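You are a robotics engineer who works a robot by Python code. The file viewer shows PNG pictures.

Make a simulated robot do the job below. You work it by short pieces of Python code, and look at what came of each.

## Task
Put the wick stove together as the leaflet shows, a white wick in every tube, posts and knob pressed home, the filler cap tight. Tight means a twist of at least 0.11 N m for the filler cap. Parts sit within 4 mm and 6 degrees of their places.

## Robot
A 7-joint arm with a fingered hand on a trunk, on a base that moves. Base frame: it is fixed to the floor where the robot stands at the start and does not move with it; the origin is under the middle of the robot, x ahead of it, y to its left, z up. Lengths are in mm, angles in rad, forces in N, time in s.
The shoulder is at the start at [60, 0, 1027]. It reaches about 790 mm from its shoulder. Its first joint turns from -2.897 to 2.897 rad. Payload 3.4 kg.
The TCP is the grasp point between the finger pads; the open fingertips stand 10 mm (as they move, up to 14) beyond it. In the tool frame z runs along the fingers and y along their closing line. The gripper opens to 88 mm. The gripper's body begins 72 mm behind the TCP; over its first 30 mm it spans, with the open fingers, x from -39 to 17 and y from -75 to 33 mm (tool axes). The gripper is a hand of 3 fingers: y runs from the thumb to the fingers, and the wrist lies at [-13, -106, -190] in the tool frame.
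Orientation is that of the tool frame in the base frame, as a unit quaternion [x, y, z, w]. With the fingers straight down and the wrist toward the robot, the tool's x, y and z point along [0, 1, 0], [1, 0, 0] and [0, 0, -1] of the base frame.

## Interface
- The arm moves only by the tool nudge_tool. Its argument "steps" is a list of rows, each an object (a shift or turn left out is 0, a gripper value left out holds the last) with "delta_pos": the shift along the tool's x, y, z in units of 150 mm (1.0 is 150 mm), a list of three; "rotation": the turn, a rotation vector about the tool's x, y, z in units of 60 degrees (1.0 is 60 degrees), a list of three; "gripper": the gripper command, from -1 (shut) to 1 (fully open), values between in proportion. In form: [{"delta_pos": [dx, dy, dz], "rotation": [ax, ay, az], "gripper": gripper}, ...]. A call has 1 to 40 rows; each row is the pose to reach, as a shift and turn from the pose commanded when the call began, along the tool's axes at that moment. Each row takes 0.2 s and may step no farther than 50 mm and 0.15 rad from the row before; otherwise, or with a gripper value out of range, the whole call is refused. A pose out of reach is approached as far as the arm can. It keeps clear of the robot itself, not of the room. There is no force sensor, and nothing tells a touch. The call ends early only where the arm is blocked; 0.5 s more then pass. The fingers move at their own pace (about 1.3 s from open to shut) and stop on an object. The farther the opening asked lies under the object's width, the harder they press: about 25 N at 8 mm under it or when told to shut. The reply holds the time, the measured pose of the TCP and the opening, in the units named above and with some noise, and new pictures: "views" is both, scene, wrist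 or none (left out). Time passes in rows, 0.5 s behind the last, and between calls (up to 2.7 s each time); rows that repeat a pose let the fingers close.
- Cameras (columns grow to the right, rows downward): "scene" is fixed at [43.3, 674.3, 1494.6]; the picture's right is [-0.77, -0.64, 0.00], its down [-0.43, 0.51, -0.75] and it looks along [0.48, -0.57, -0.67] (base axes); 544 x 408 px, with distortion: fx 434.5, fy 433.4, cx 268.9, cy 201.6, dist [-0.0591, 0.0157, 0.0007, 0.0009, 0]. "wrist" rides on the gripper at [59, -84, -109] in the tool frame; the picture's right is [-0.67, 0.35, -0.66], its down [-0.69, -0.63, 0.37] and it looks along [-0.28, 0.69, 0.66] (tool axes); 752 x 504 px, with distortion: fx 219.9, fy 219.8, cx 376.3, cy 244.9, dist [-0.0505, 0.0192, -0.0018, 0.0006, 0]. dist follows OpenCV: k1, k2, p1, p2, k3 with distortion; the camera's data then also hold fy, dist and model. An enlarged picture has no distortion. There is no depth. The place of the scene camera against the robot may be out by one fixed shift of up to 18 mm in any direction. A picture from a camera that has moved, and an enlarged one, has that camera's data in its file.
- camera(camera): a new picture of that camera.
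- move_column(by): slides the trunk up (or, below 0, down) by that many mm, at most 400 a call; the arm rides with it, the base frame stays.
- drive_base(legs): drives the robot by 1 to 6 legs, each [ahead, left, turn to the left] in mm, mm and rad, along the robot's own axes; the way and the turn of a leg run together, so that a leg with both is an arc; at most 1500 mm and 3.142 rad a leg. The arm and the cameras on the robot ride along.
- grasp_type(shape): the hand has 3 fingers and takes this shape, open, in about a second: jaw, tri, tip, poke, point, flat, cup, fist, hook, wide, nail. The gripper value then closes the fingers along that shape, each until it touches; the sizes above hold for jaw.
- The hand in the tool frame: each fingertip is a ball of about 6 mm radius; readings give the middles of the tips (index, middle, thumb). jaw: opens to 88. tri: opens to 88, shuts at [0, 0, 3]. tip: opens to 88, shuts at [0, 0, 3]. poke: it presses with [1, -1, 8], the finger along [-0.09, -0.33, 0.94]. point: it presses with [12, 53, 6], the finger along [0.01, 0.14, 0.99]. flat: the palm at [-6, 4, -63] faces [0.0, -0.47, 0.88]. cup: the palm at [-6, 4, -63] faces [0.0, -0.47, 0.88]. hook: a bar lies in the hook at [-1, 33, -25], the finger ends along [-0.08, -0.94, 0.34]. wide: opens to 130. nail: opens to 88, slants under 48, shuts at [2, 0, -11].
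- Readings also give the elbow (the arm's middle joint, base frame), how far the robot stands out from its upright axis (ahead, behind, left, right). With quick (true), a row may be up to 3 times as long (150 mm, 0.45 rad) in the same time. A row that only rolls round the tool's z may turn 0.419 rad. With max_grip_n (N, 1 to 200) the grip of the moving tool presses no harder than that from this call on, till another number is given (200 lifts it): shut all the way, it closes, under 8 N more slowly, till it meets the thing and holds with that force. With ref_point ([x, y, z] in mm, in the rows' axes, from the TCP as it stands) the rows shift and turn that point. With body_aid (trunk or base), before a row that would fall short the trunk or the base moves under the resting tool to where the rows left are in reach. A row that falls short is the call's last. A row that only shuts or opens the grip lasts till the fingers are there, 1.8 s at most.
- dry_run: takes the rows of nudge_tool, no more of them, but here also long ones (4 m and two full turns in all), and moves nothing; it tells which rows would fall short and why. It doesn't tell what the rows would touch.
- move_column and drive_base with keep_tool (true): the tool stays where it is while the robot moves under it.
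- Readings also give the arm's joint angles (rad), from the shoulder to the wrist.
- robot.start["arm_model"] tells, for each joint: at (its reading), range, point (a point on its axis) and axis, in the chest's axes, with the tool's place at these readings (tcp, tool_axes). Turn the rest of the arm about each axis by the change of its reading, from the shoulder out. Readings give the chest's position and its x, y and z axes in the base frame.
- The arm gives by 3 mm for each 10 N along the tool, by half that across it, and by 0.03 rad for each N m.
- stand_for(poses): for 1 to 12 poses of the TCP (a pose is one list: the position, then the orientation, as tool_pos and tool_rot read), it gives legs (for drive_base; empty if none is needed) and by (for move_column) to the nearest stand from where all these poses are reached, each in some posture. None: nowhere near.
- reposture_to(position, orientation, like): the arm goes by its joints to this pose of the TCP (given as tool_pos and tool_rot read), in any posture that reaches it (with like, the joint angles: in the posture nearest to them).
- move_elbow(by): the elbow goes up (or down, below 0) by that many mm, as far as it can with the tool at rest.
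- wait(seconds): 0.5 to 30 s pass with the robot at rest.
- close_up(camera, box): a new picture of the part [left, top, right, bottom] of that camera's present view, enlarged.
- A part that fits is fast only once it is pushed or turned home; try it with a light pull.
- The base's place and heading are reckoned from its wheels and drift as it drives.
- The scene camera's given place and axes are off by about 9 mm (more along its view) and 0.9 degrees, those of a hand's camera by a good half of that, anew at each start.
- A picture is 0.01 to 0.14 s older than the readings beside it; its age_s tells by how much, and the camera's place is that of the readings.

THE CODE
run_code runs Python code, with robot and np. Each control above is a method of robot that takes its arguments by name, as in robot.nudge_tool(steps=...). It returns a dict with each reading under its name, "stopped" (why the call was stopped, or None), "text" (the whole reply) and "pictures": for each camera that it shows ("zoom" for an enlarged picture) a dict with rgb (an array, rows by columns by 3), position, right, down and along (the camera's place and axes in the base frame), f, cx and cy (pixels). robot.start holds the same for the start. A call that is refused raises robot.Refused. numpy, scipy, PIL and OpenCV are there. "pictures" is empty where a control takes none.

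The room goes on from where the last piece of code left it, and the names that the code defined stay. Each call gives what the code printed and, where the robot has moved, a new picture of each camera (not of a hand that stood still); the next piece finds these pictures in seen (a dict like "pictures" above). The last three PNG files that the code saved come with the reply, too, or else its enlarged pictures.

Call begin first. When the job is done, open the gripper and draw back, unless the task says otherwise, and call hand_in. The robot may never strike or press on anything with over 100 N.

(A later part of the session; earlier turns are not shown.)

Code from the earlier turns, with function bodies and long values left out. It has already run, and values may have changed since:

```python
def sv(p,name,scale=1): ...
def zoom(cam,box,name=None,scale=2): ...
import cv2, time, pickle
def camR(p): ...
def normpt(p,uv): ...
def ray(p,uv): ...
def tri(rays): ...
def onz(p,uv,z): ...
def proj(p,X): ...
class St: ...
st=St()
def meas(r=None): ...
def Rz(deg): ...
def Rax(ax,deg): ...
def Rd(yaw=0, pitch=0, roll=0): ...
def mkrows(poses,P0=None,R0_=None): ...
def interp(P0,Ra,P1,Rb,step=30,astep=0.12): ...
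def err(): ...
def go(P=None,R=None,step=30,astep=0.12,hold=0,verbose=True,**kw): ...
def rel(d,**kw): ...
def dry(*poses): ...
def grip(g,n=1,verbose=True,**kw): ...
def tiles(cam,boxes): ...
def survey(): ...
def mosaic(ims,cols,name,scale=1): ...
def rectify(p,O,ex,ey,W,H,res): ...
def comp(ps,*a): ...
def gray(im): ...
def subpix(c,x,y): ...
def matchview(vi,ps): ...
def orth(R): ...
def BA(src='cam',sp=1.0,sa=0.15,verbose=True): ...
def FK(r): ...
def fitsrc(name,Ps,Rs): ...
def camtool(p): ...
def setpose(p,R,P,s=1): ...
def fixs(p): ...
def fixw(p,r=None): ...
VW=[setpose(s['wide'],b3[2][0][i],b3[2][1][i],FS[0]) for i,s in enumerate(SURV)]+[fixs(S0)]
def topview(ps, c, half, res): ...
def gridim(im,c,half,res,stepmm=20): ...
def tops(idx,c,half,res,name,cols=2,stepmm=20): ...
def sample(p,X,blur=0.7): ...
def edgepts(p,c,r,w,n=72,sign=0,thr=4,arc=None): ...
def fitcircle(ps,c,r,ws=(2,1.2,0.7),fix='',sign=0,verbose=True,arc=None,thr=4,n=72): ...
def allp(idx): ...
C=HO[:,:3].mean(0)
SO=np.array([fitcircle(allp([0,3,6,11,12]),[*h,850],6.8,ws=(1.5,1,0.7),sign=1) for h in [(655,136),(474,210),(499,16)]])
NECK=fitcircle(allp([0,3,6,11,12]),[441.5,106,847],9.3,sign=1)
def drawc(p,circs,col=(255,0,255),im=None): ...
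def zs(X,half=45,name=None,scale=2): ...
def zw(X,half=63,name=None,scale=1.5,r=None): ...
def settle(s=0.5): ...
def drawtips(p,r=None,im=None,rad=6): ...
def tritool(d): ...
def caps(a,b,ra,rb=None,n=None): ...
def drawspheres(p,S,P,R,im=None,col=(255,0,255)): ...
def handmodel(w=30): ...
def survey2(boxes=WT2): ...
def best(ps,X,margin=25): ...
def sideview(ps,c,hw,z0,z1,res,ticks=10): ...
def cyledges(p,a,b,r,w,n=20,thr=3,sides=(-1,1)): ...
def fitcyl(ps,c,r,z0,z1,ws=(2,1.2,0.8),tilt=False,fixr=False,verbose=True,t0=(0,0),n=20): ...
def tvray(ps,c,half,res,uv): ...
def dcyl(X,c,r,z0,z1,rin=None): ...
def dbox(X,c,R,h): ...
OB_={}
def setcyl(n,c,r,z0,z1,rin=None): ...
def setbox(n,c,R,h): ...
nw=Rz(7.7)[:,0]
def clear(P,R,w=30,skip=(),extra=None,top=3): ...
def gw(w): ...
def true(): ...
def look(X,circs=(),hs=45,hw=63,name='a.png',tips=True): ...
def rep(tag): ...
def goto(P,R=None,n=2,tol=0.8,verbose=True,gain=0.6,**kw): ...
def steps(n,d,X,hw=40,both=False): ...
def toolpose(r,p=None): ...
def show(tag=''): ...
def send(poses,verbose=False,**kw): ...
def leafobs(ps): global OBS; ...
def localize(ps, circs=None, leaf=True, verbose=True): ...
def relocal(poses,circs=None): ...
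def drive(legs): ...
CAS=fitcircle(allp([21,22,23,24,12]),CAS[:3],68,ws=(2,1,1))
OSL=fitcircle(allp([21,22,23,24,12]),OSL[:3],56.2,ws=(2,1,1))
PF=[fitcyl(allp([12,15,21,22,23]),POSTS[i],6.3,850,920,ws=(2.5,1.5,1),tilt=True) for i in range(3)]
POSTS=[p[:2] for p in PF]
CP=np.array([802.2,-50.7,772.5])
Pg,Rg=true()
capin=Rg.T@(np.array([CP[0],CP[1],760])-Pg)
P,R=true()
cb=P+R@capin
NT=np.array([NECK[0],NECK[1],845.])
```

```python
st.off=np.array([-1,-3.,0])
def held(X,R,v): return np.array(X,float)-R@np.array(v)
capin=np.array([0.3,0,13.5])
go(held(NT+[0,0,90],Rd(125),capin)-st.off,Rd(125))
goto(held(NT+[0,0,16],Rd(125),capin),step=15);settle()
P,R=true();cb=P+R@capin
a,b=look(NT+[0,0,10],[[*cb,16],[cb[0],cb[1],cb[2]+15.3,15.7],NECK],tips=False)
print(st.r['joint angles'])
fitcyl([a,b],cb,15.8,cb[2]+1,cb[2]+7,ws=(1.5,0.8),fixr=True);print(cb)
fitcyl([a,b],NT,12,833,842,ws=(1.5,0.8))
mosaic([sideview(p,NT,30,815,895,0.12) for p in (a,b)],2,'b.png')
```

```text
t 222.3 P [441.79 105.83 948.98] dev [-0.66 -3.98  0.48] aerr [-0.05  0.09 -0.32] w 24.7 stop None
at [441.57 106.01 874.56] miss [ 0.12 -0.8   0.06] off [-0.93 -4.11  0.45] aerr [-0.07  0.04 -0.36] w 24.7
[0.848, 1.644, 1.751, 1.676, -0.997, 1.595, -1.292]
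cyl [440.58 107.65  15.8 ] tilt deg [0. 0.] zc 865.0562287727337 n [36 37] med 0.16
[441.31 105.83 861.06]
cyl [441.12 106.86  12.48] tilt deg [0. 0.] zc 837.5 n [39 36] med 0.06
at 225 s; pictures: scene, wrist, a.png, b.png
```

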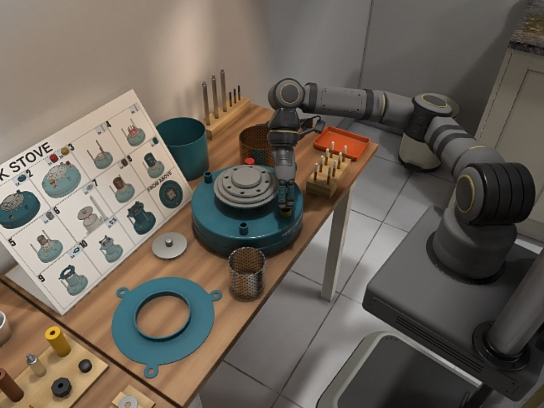

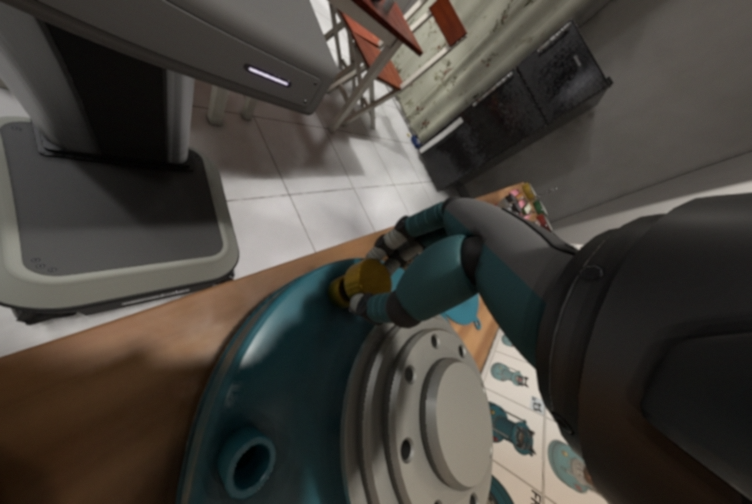

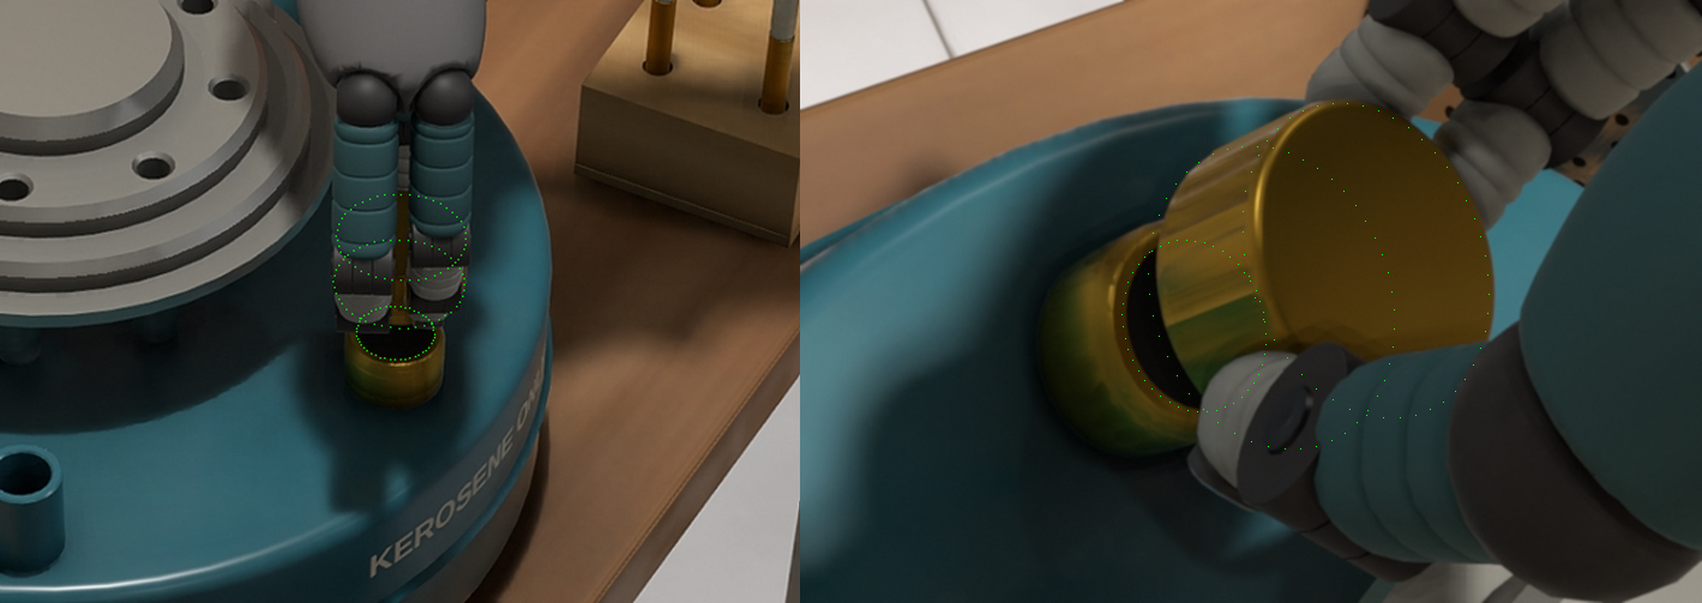

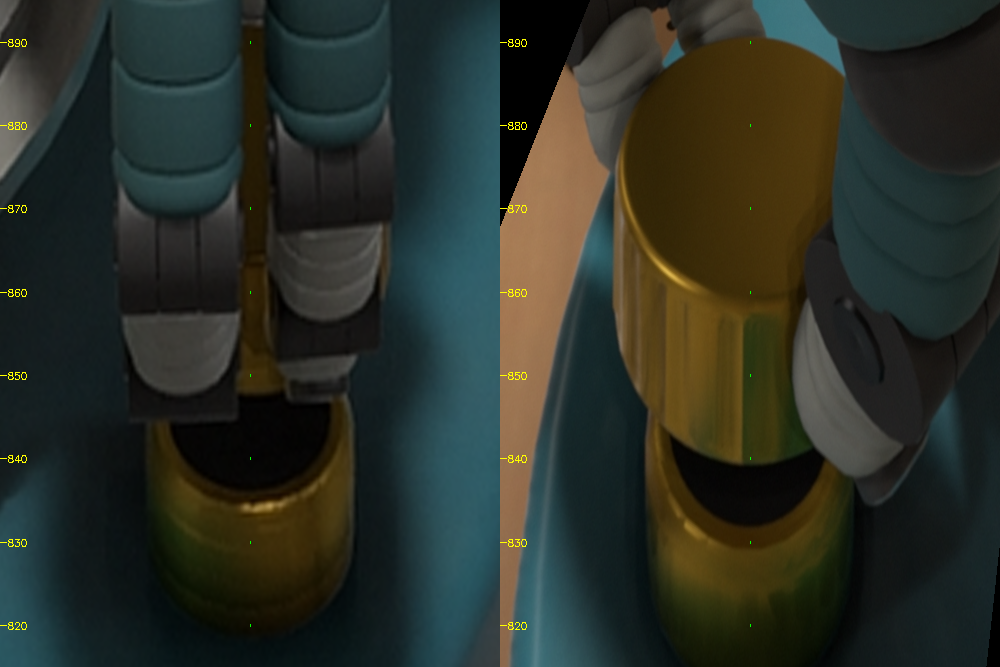

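```python
goto(held(NT+[0,0,2],Rd(125),capin),step=6,tol=0.6)
ims=[]
for i in range(9):
    rel([0,0,-1.7],verbose=False);P,R=true();dev=P-st.P-st.off;cb=P+R@capin
    print(i,'capbottom',cb,'dev',dev,st.r['width'])
    ims.append(sideview(zw(NT),NT,24,815,880,0.15))
    if dev[2]>1.7: break
mosaic(ims,5,'a.png')
```

```text
at [441.73 107.25 860.34] miss [ 0.28  0.45 -0.16] off [-0.79 -3.88  0.37] aerr [-0.05  0.08 -0.38] w 24.7
0 capbottom [441.77 106.93 845.62] dev [0.46 0.1  0.4 ] 24.7
1 capbottom [442.46 106.36 844.31] dev [ 1.14 -0.49  0.79] 24.7
2 capbottom [441.71 106.28 841.83] dev [ 0.4  -0.56  0.01] 24.7
3 capbottom [441.68 105.81 840.38] dev [ 0.37 -1.04  0.26] 24.7
4 capbottom [441.59 105.41 838.49] dev [ 0.27 -1.42  0.07] 24.7
5 capbottom [440.94 105.62 835.51] dev [-0.37 -1.22 -1.21] 25.4
6 capbottom [440.96 105.66 835.02] dev [-0.37 -1.2  -0.  ] 25.6
7 capbottom [441.2  106.25 834.32] dev [-0.13 -0.62  0.99] 25.6
8 capbottom [441.39 106.55 834.15] dev [ 0.06 -0.31  2.53] 25.8
at 231 s; pictures: scene, wrist, a.png
```

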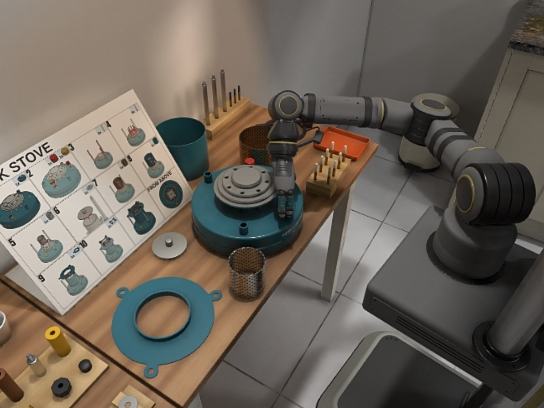

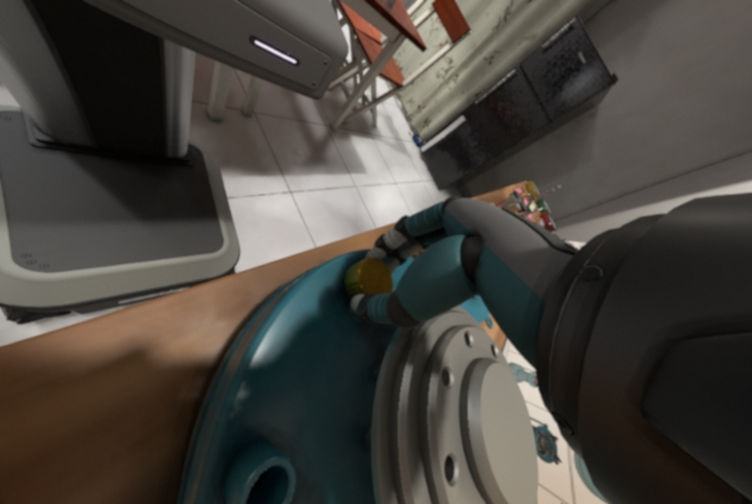

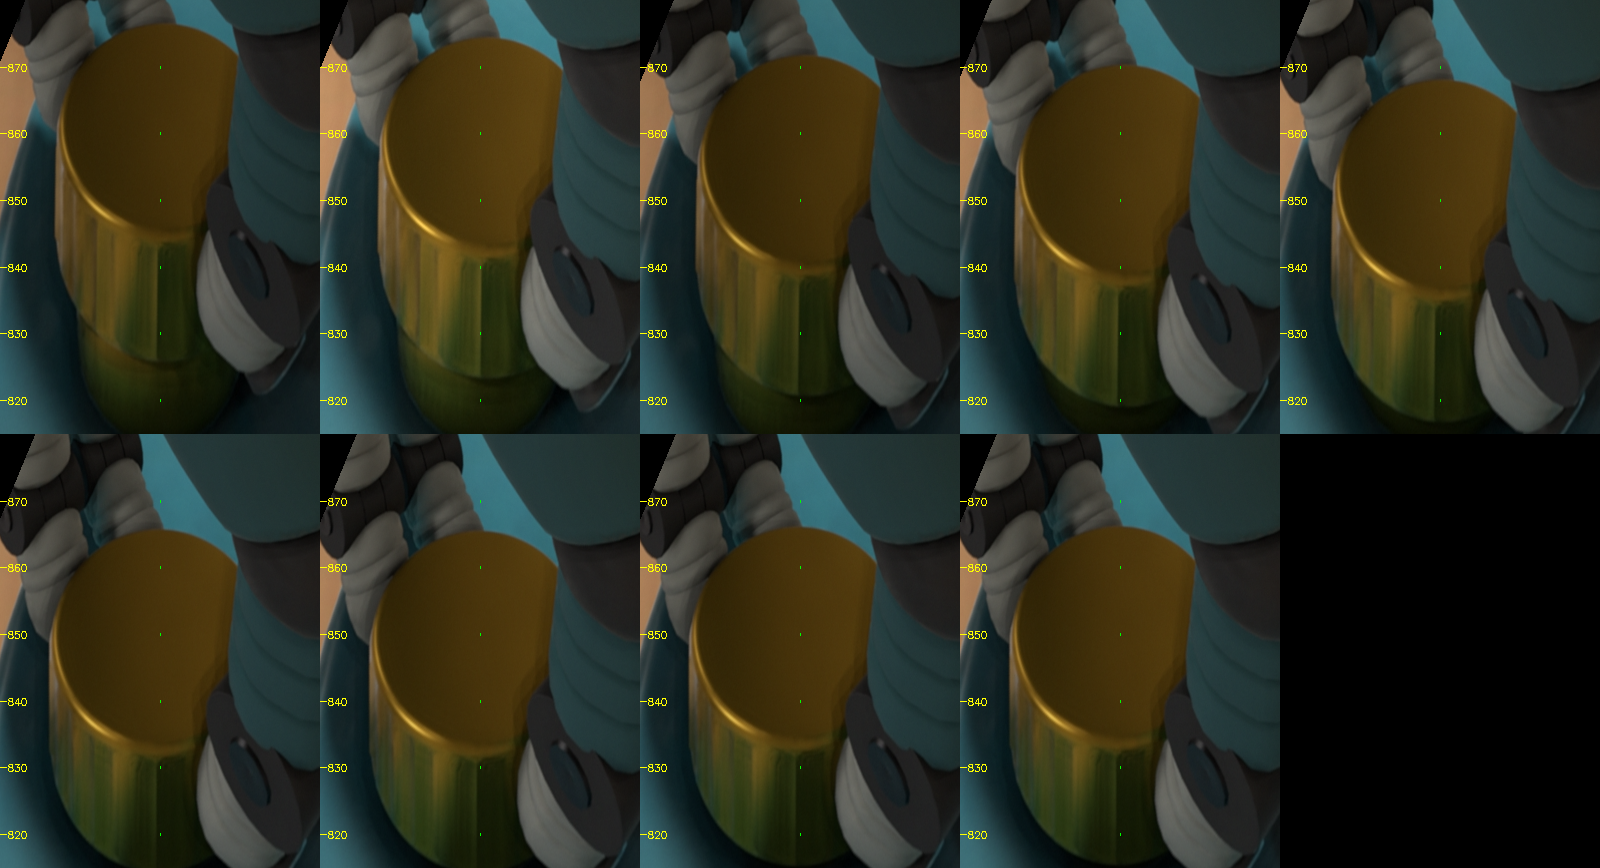

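```python
def unwrap(p,c,r,z0,z1,a0,a1,res=0.08):
    th=np.radians(np.linspace(a0,a1,int(np.radians(abs(a1-a0))*r/res)));z=np.arange(z1,z0,-res)
    X=np.stack([c[0]+r*np.cos(th)[None]+0*z[:,None],c[1]+r*np.sin(th)[None]+0*z[:,None],z[:,None]+0*th[None]],2)
    v,ok=sample(p,X);return v
def yaw_of(R): return np.degrees(np.arctan2(R[1,1],R[0,1]))
def capstrip(zc=841):
    p=zw([NT[0],NT[1],zc]);y=yaw_of(p['tool'][1]);cd=y+146.6
    v=unwrap(p,NT,15.8,zc-11,zc+12,cd-75,cd+25)
    v=np.clip((v/v.max())**0.7*255,0,255).astype(np.uint8);cv2.putText(v,'%.0f'%y,(3,15),0,0.5,(255,255,255),1);return v
def stovecheck():
    p=zs([C[0],C[1],860],62)
    h=np.array([fitcircle([p],s[:3],6.9,ws=(2,1,0.7),fix='zr',sign=1,verbose=False) for s in SO]);return (h[:,:2]-SO[:,:2]).round(1).tolist()
def turn(y0,y1,n,zcmd,ims):
    for y in np.linspace(y0,y1,n+1)[1:]:
        Pn=held([NT[0],NT[1],0],Rd(y),[0.3,0,0])-st.off;Pn[2]=zcmd
        go(Pn,Rd(y),astep=0.09,verbose=False);P,R=true()
        print('yaw %.1f'%y,'meas %.2f'%yaw_of(R),'P',P,'dev',P-st.P-st.off,st.r['width']);ims.append(capstrip())
print(stovecheck())
rel([0,0,0.8],verbose=False,max_grip_n=8);zc=st.P[2]
ims=[capstrip()];turn(125,82,4,zc,ims);mosaic(ims,5,'a.png');print(stovecheck())
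```

```text
[[-0.0, 0.1], [-0.1, 0.1], [1.8, -0.8]]
yaw 114.2 meas 114.54 P [441.26 106.57 847.92] dev [-0.22 -0.18  2.  ] 25.9
yaw 103.5 meas 103.64 P [441.47 106.61 847.54] dev [-0.03 -0.09  1.62] 25.8
yaw 92.8 meas 93.06 P [440.42 106.61 847.46] dev [-1.09 -0.04  1.54] 25.5
yaw 82.0 meas 82.18 P [440.16 106.93 847.71] dev [-1.34  0.34  1.79] 25.4
[[0.0, 0.1], [-0.0, 0.0], [-0.3, 1.3]]
at 236 s; pictures: scene, wrist, a.png
```

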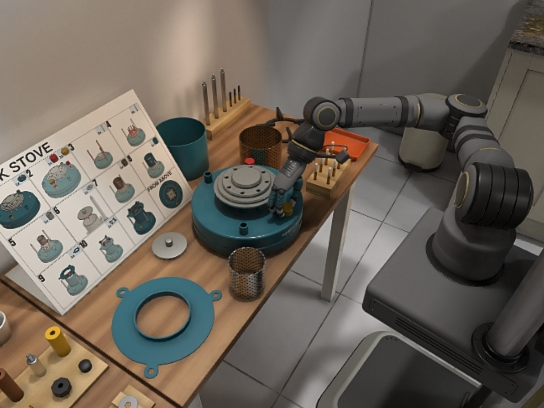

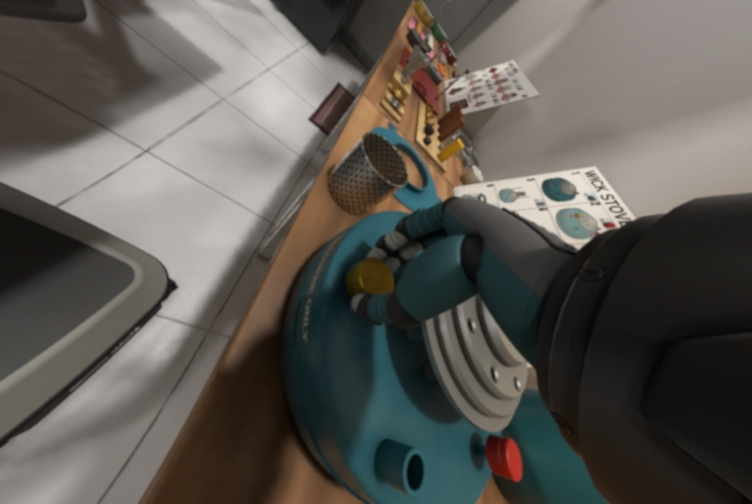

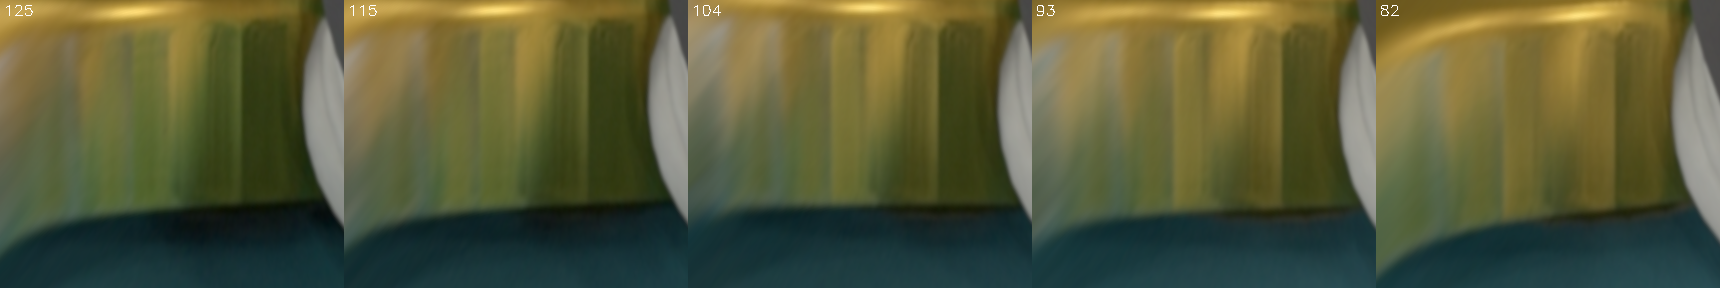

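```python
def stroke(zgrip,n=4,y0=125,y1=82,push=1.2,force=8):
    rel([0,0,zgrip-st.off[2]-st.P[2]],verbose=False)
    grip(gw(39),verbose=False)
    Pn=held([NT[0],NT[1],zgrip],Rd(y0),[0.3,0,0])
    goto(Pn,Rd(y0),astep=0.12,verbose=False,tol=0.7)
    grip(-1,max_grip_n=force,verbose=False);rel([0,0,-push],verbose=False)
    ims=[capstrip()];turn(y0,y1,n,st.P[2],ims);return ims
allims=[]
for k in range(3):
    allims+=stroke(848-0.3*k);print(stovecheck())
mosaic(allims,5,'a.png')
```

```text
yaw 114.2 meas 114.29 P [441.23 106.43 847.09] dev [-0.24 -0.33  0.78] 24.9
yaw 103.5 meas 103.43 P [441.19 106.64 848.14] dev [-0.31 -0.07  1.83] 25.1
yaw 92.8 meas 92.94 P [441.51 106.58 848.11] dev [ 0.01 -0.07  1.8 ] 23.8
yaw 82.0 meas 81.94 P [441.47 106.53 847.67] dev [-0.03 -0.06  1.35] 24.1
[[-0.0, 0.1], [-0.1, 0.1], [-0.2, 2.2]]
yaw 114.2 meas 114.28 P [441.45 107.21 847.12] dev [-0.02  0.45  0.58] 26.9
yaw 103.5 meas 103.41 P [441.48 107.   847.66] dev [-0.02  0.29  1.12] 26.0
yaw 92.8 meas 92.87 P [441.64 106.82 847.73] dev [0.14 0.17 1.19] 25.2
yaw 82.0 meas 82.08 P [440.48 106.47 847.  ] dev [-1.02 -0.12  0.46] 25.0
[[-0.1, 0.0], [-0.1, 0.0], [0.0, 1.1]]
yaw 114.2 meas 114.30 P [440.85 106.47 846.95] dev [-0.63 -0.29  0.8 ] 24.6
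yaw 103.5 meas 103.56 P [440.85 106.37 846.99] dev [-0.64 -0.33  0.84] 24.3
yaw 92.8 meas 92.74 P [440.4  106.61 846.81] dev [-1.1  -0.04  0.66] 24.1
yaw 82.0 meas 81.98 P [440.44 106.54 846.64] dev [-1.06 -0.05  0.49] 24.3
[[-0.0, 0.0], [-0.1, 0.1], [0.4, 0.3]]
at 269 s; pictures: scene, wrist, a.png
```

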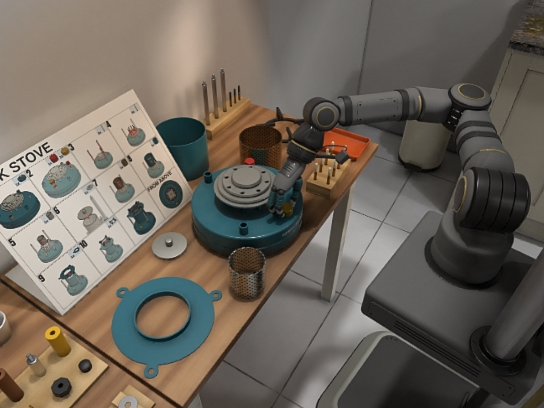

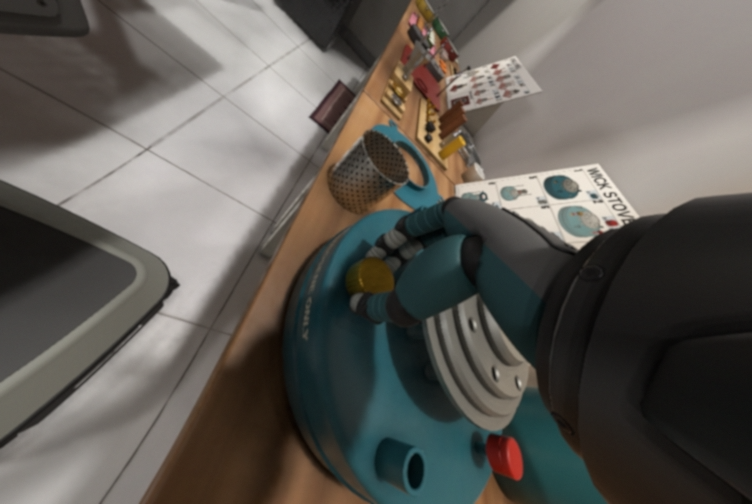

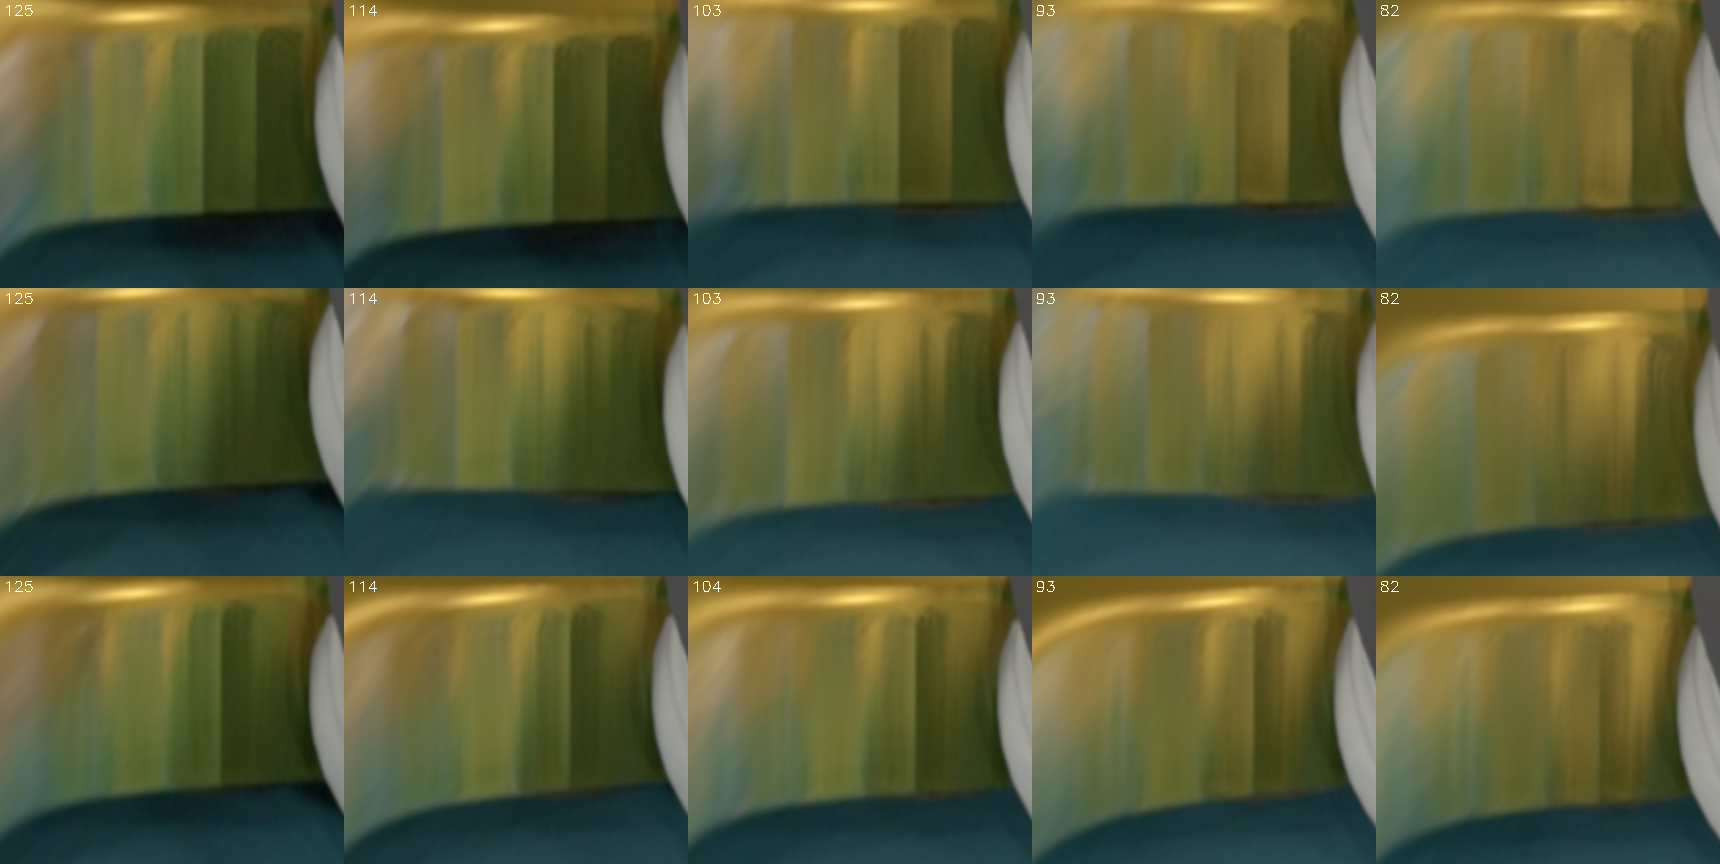

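```python
def capside(): return sideview(zs(NT),NT,24,815,865,0.14)
allims=[];sides=[capside()]
for k in range(3):
    allims+=stroke(847.2-0.3*k);print(stovecheck());sides.append(capside())
mosaic(allims,5,'a.png');mosaic(sides,4,'b.png')
```

```text
yaw 114.2 meas 114.25 P [441.41 107.36 847.01] dev [-0.07  0.6   0.84] 26.2
yaw 103.5 meas 103.62 P [441.31 107.26 846.59] dev [-0.19  0.56  0.43] 26.5
yaw 92.8 meas 92.74 P [441.65 106.93 846.46] dev [0.15 0.28 0.29] 26.6
yaw 82.0 meas 82.00 P [441.48 106.69 846.35] dev [-0.02  0.1   0.18] 26.6
[[-0.0, 0.1], [-0.1, 0.1], [0.9, -1.6]]
yaw 114.2 meas 114.30 P [441.55 106.89 846.52] dev [0.08 0.13 0.37] 23.8
yaw 103.5 meas 103.44 P [440.99 107.15 846.88] dev [-0.51  0.45  0.73] 24.1
yaw 92.8 meas 92.52 P [441.71 106.83 847.05] dev [0.21 0.18 0.9 ] 24.9
yaw 82.0 meas 82.20 P [440.97 106.92 846.83] dev [-0.53  0.33  0.68] 25.6
[[-0.0, 0.0], [-0.1, 0.0], [-0.3, 3.1]]
yaw 114.2 meas 114.34 P [440.52 107.14 846.36] dev [-0.96  0.39  0.87] 25.3
yaw 103.5 meas 103.57 P [440.62 106.62 846.23] dev [-0.88 -0.08  0.75] 25.3
yaw 92.8 meas 92.60 P [440.59 106.95 845.89] dev [-0.91  0.3   0.4 ] 25.3
yaw 82.0 meas 82.33 P [440.3  107.49 845.67] dev [-1.2   0.9   0.18] 25.3
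[[-0.0, 0.0], [-0.1, 0.0], [0.3, -2.3]]
at 299 s; pictures: scene, wrist, a.png, b.png
```

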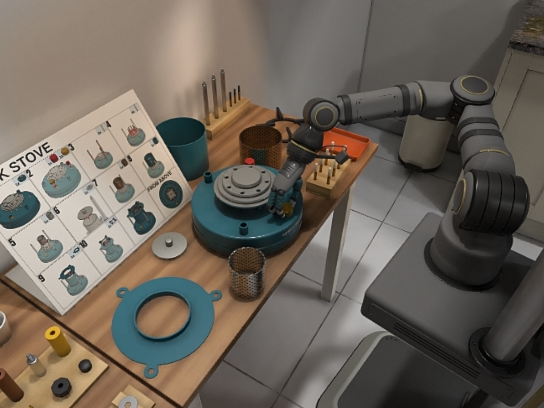

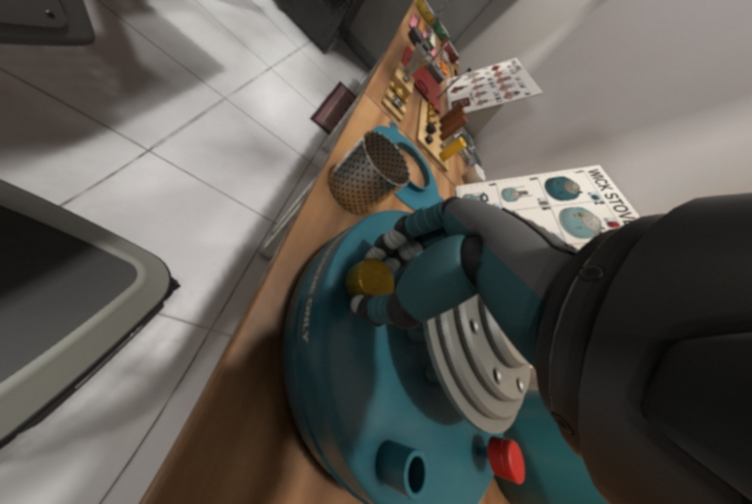

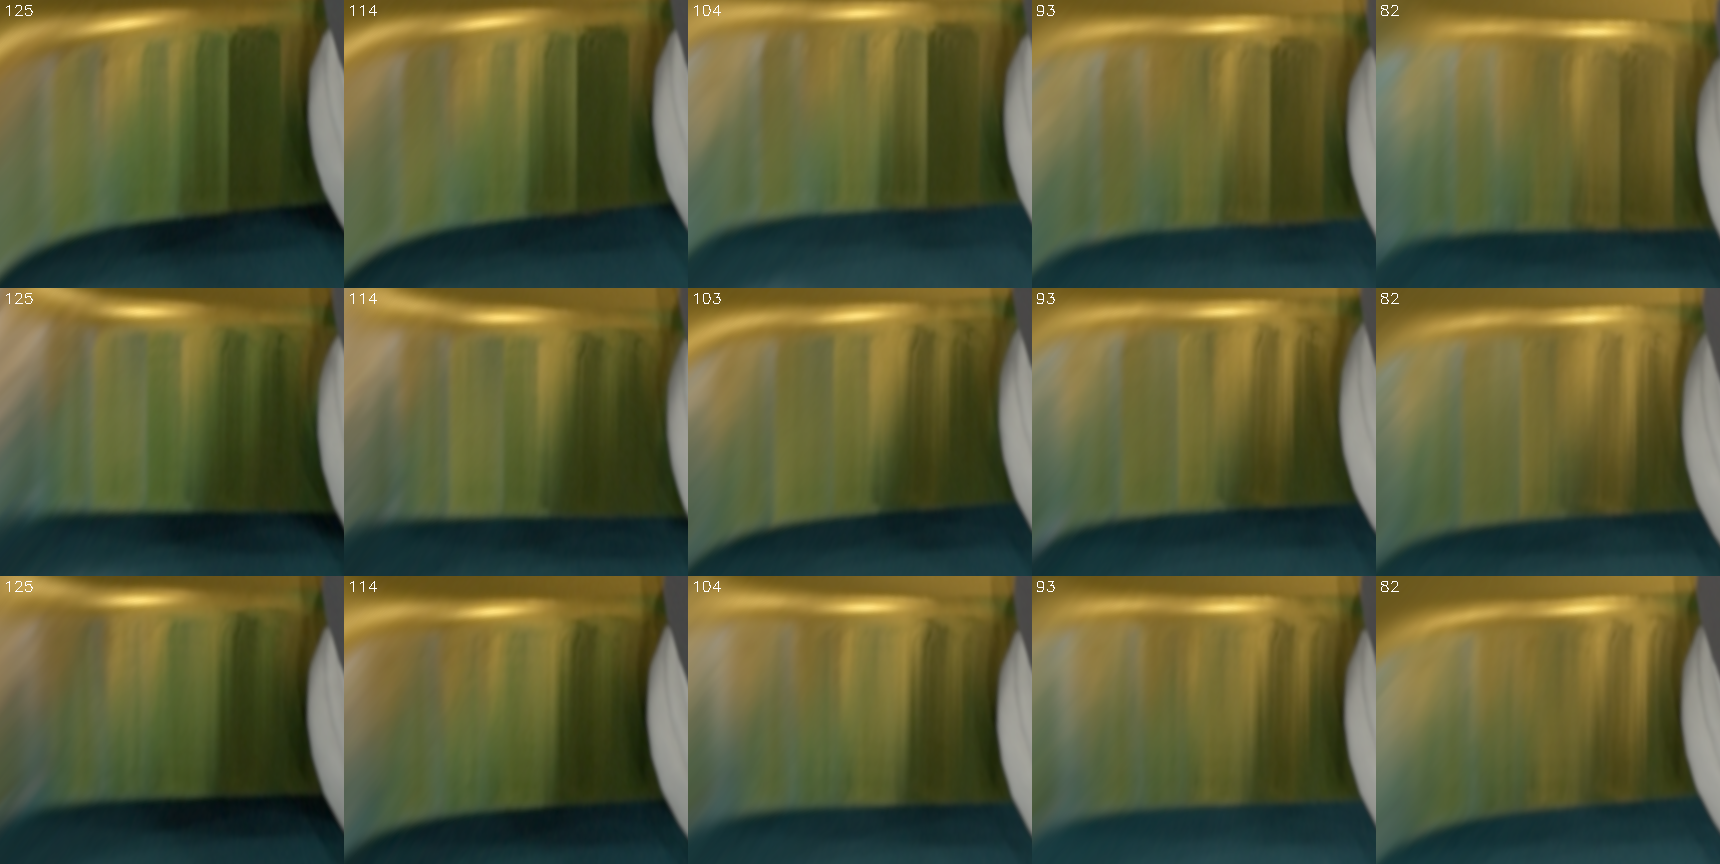

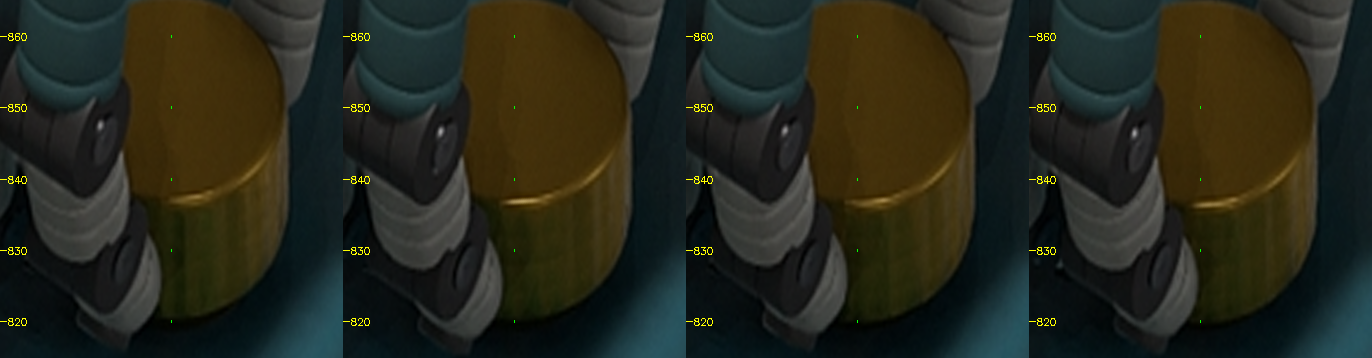

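```python
allims=[];sides=[capside()]
for k in range(3):
    allims+=stroke(846.6-0.2*k,push=0.8);sc_=stovecheck();print(sc_);sides.append(capside())
    if np.abs(sc_[:2]).max()>0.8: break
mosaic(allims,5,'a.png');mosaic(sides,4,'b.png')
```

```text
yaw 114.2 meas 114.28 P [442.05 106.96 846.4 ] dev [0.58 0.2  0.69] 25.8
yaw 103.5 meas 103.18 P [442.   106.29 846.56] dev [ 0.51 -0.41  0.86] 25.8
yaw 92.8 meas 92.91 P [442.04 106.24 846.98] dev [ 0.54 -0.41  1.28] 25.2
yaw 82.0 meas 82.09 P [441.71 106.28 846.29] dev [ 0.21 -0.31  0.58] 25.2
[[0.0, 0.0], [-0.1, -0.1], [-0.8, 2.6]]
yaw 114.2 meas 114.36 P [440.55 106.76 846.  ] dev [-0.93  0.    0.89] 25.5
yaw 103.5 meas 103.57 P [440.7  106.94 845.78] dev [-0.8   0.24  0.68] 25.4
yaw 92.8 meas 92.78 P [440.98 106.82 846.09] dev [-0.53  0.17  0.98] 25.3
yaw 82.0 meas 82.21 P [440.56 106.91 845.8 ] dev [-0.94  0.31  0.7 ] 25.1
[[-0.0, 0.1], [-0.1, 0.0], [0.2, 0.5]]
yaw 114.2 meas 114.29 P [442.32 106.15 845.71] dev [ 0.84 -0.61  0.11] 24.5
yaw 103.5 meas 103.44 P [442.64 105.66 845.71] dev [ 1.15 -1.04  0.11] 25.3
yaw 92.8 meas 92.74 P [442.33 106.55 845.81] dev [ 0.83 -0.1   0.21] 25.4
yaw 82.0 meas 82.08 P [442.39 106.35 845.79] dev [ 0.89 -0.24  0.19] 25.1
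[[-0.0, -0.0], [-0.1, -0.0], [1.5, -2.1]]
at 330 s; pictures: scene, wrist, a.png, b.png
```

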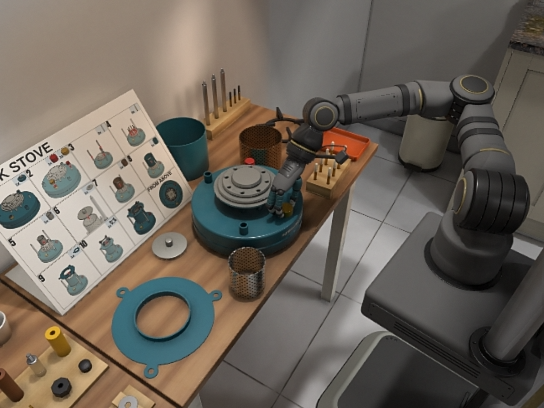

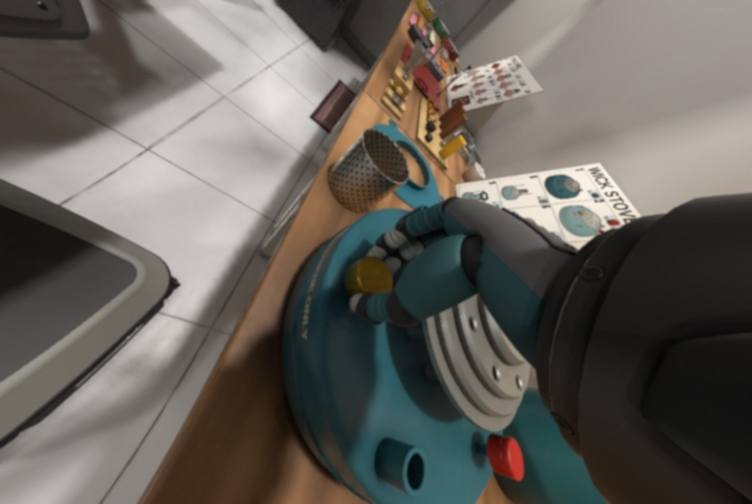

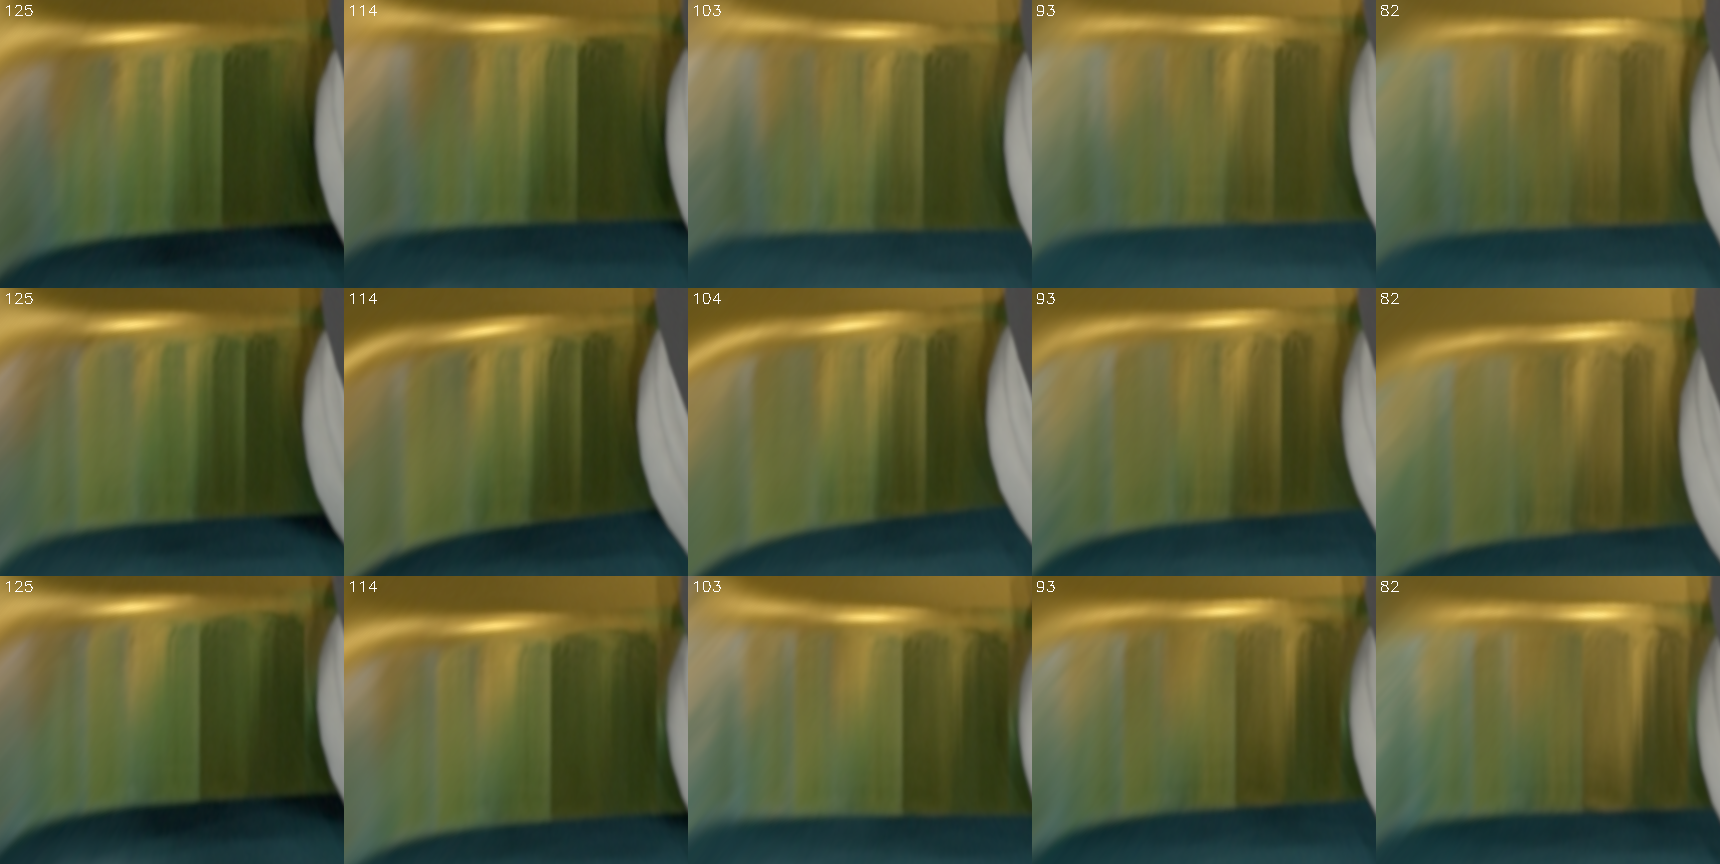

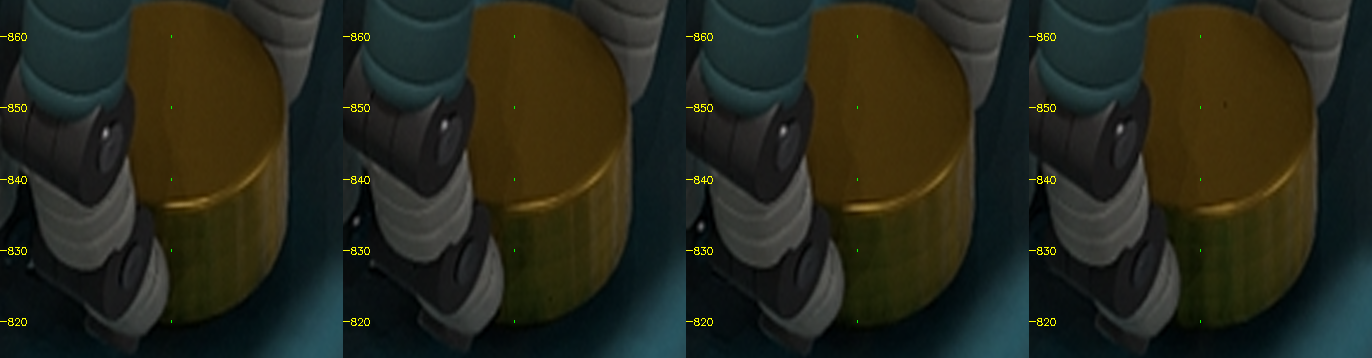

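```python
allims=[];sides=[capside()]
for k in range(4):
    allims+=stroke(846.2-0.15*k,push=0.6);sc_=stovecheck();print(sc_);sides.append(capside())
    if np.abs(sc_[:2]).max()>0.8: break
mosaic(allims,5,'a.png');mosaic(sides,5,'b.png')
```

```text
yaw 114.2 meas 114.28 P [440.83 106.35 844.86] dev [-0.65 -0.4  -0.61] 23.3
yaw 103.5 meas 103.50 P [441.21 105.94 844.82] dev [-0.29 -0.76 -0.65] 23.9
yaw 92.8 meas 92.79 P [441.44 105.76 844.89] dev [-0.06 -0.89 -0.59] 24.0
yaw 82.0 meas 82.09 P [441.21 106.08 845.41] dev [-0.29 -0.51 -0.06] 24.0
[[-0.0, -0.0], [-0.1, -0.0], [1.3, -2.3]]
yaw 114.2 meas 114.15 P [441.88 106.29 845.88] dev [ 0.4  -0.47  0.74] 22.3
yaw 103.5 meas 103.63 P [441.54 106.5  846.07] dev [ 0.04 -0.2   0.93] 21.5
yaw 92.8 meas 92.82 P [441.49 106.35 845.71] dev [-0.01 -0.3   0.57] 21.6
yaw 82.0 meas 82.12 P [439.98 106.8  845.61] dev [-1.53  0.21  0.47] 21.9
[[0.0, 0.0], [-0.1, -0.1], [-0.3, 2.7]]
yaw 114.2 meas 114.36 P [442.2  106.93 845.54] dev [0.72 0.17 0.4 ] 26.7
yaw 103.5 meas 103.48 P [442.5  106.76 845.26] dev [1.   0.05 0.12] 26.4
yaw 92.8 meas 92.64 P [442.5 106.7 845.1] dev [ 1.    0.05 -0.04] 26.4
yaw 82.0 meas 82.00 P [442.04 105.88 844.8 ] dev [ 0.54 -0.71 -0.34] 26.4
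[[0.0, 0.1], [-0.1, -0.0], [0.6, -2.1]]
yaw 114.2 meas 114.00 P [441.21 106.7  846.4 ] dev [-0.27 -0.06  0.67] 23.6
yaw 103.5 meas 103.34 P [440.29 106.66 845.55] dev [-1.2  -0.04 -0.18] 23.7
yaw 92.8 meas 92.83 P [440.45 106.04 845.5 ] dev [-1.05 -0.61 -0.23] 23.6
yaw 82.0 meas 82.10 P [440.69 105.83 845.09] dev [-0.81 -0.76 -0.64] 23.6
[[-0.0, 0.1], [-0.1, -0.1], [-0.9, 2.1]]
at 373 s; pictures: scene, wrist, a.png, b.png
```

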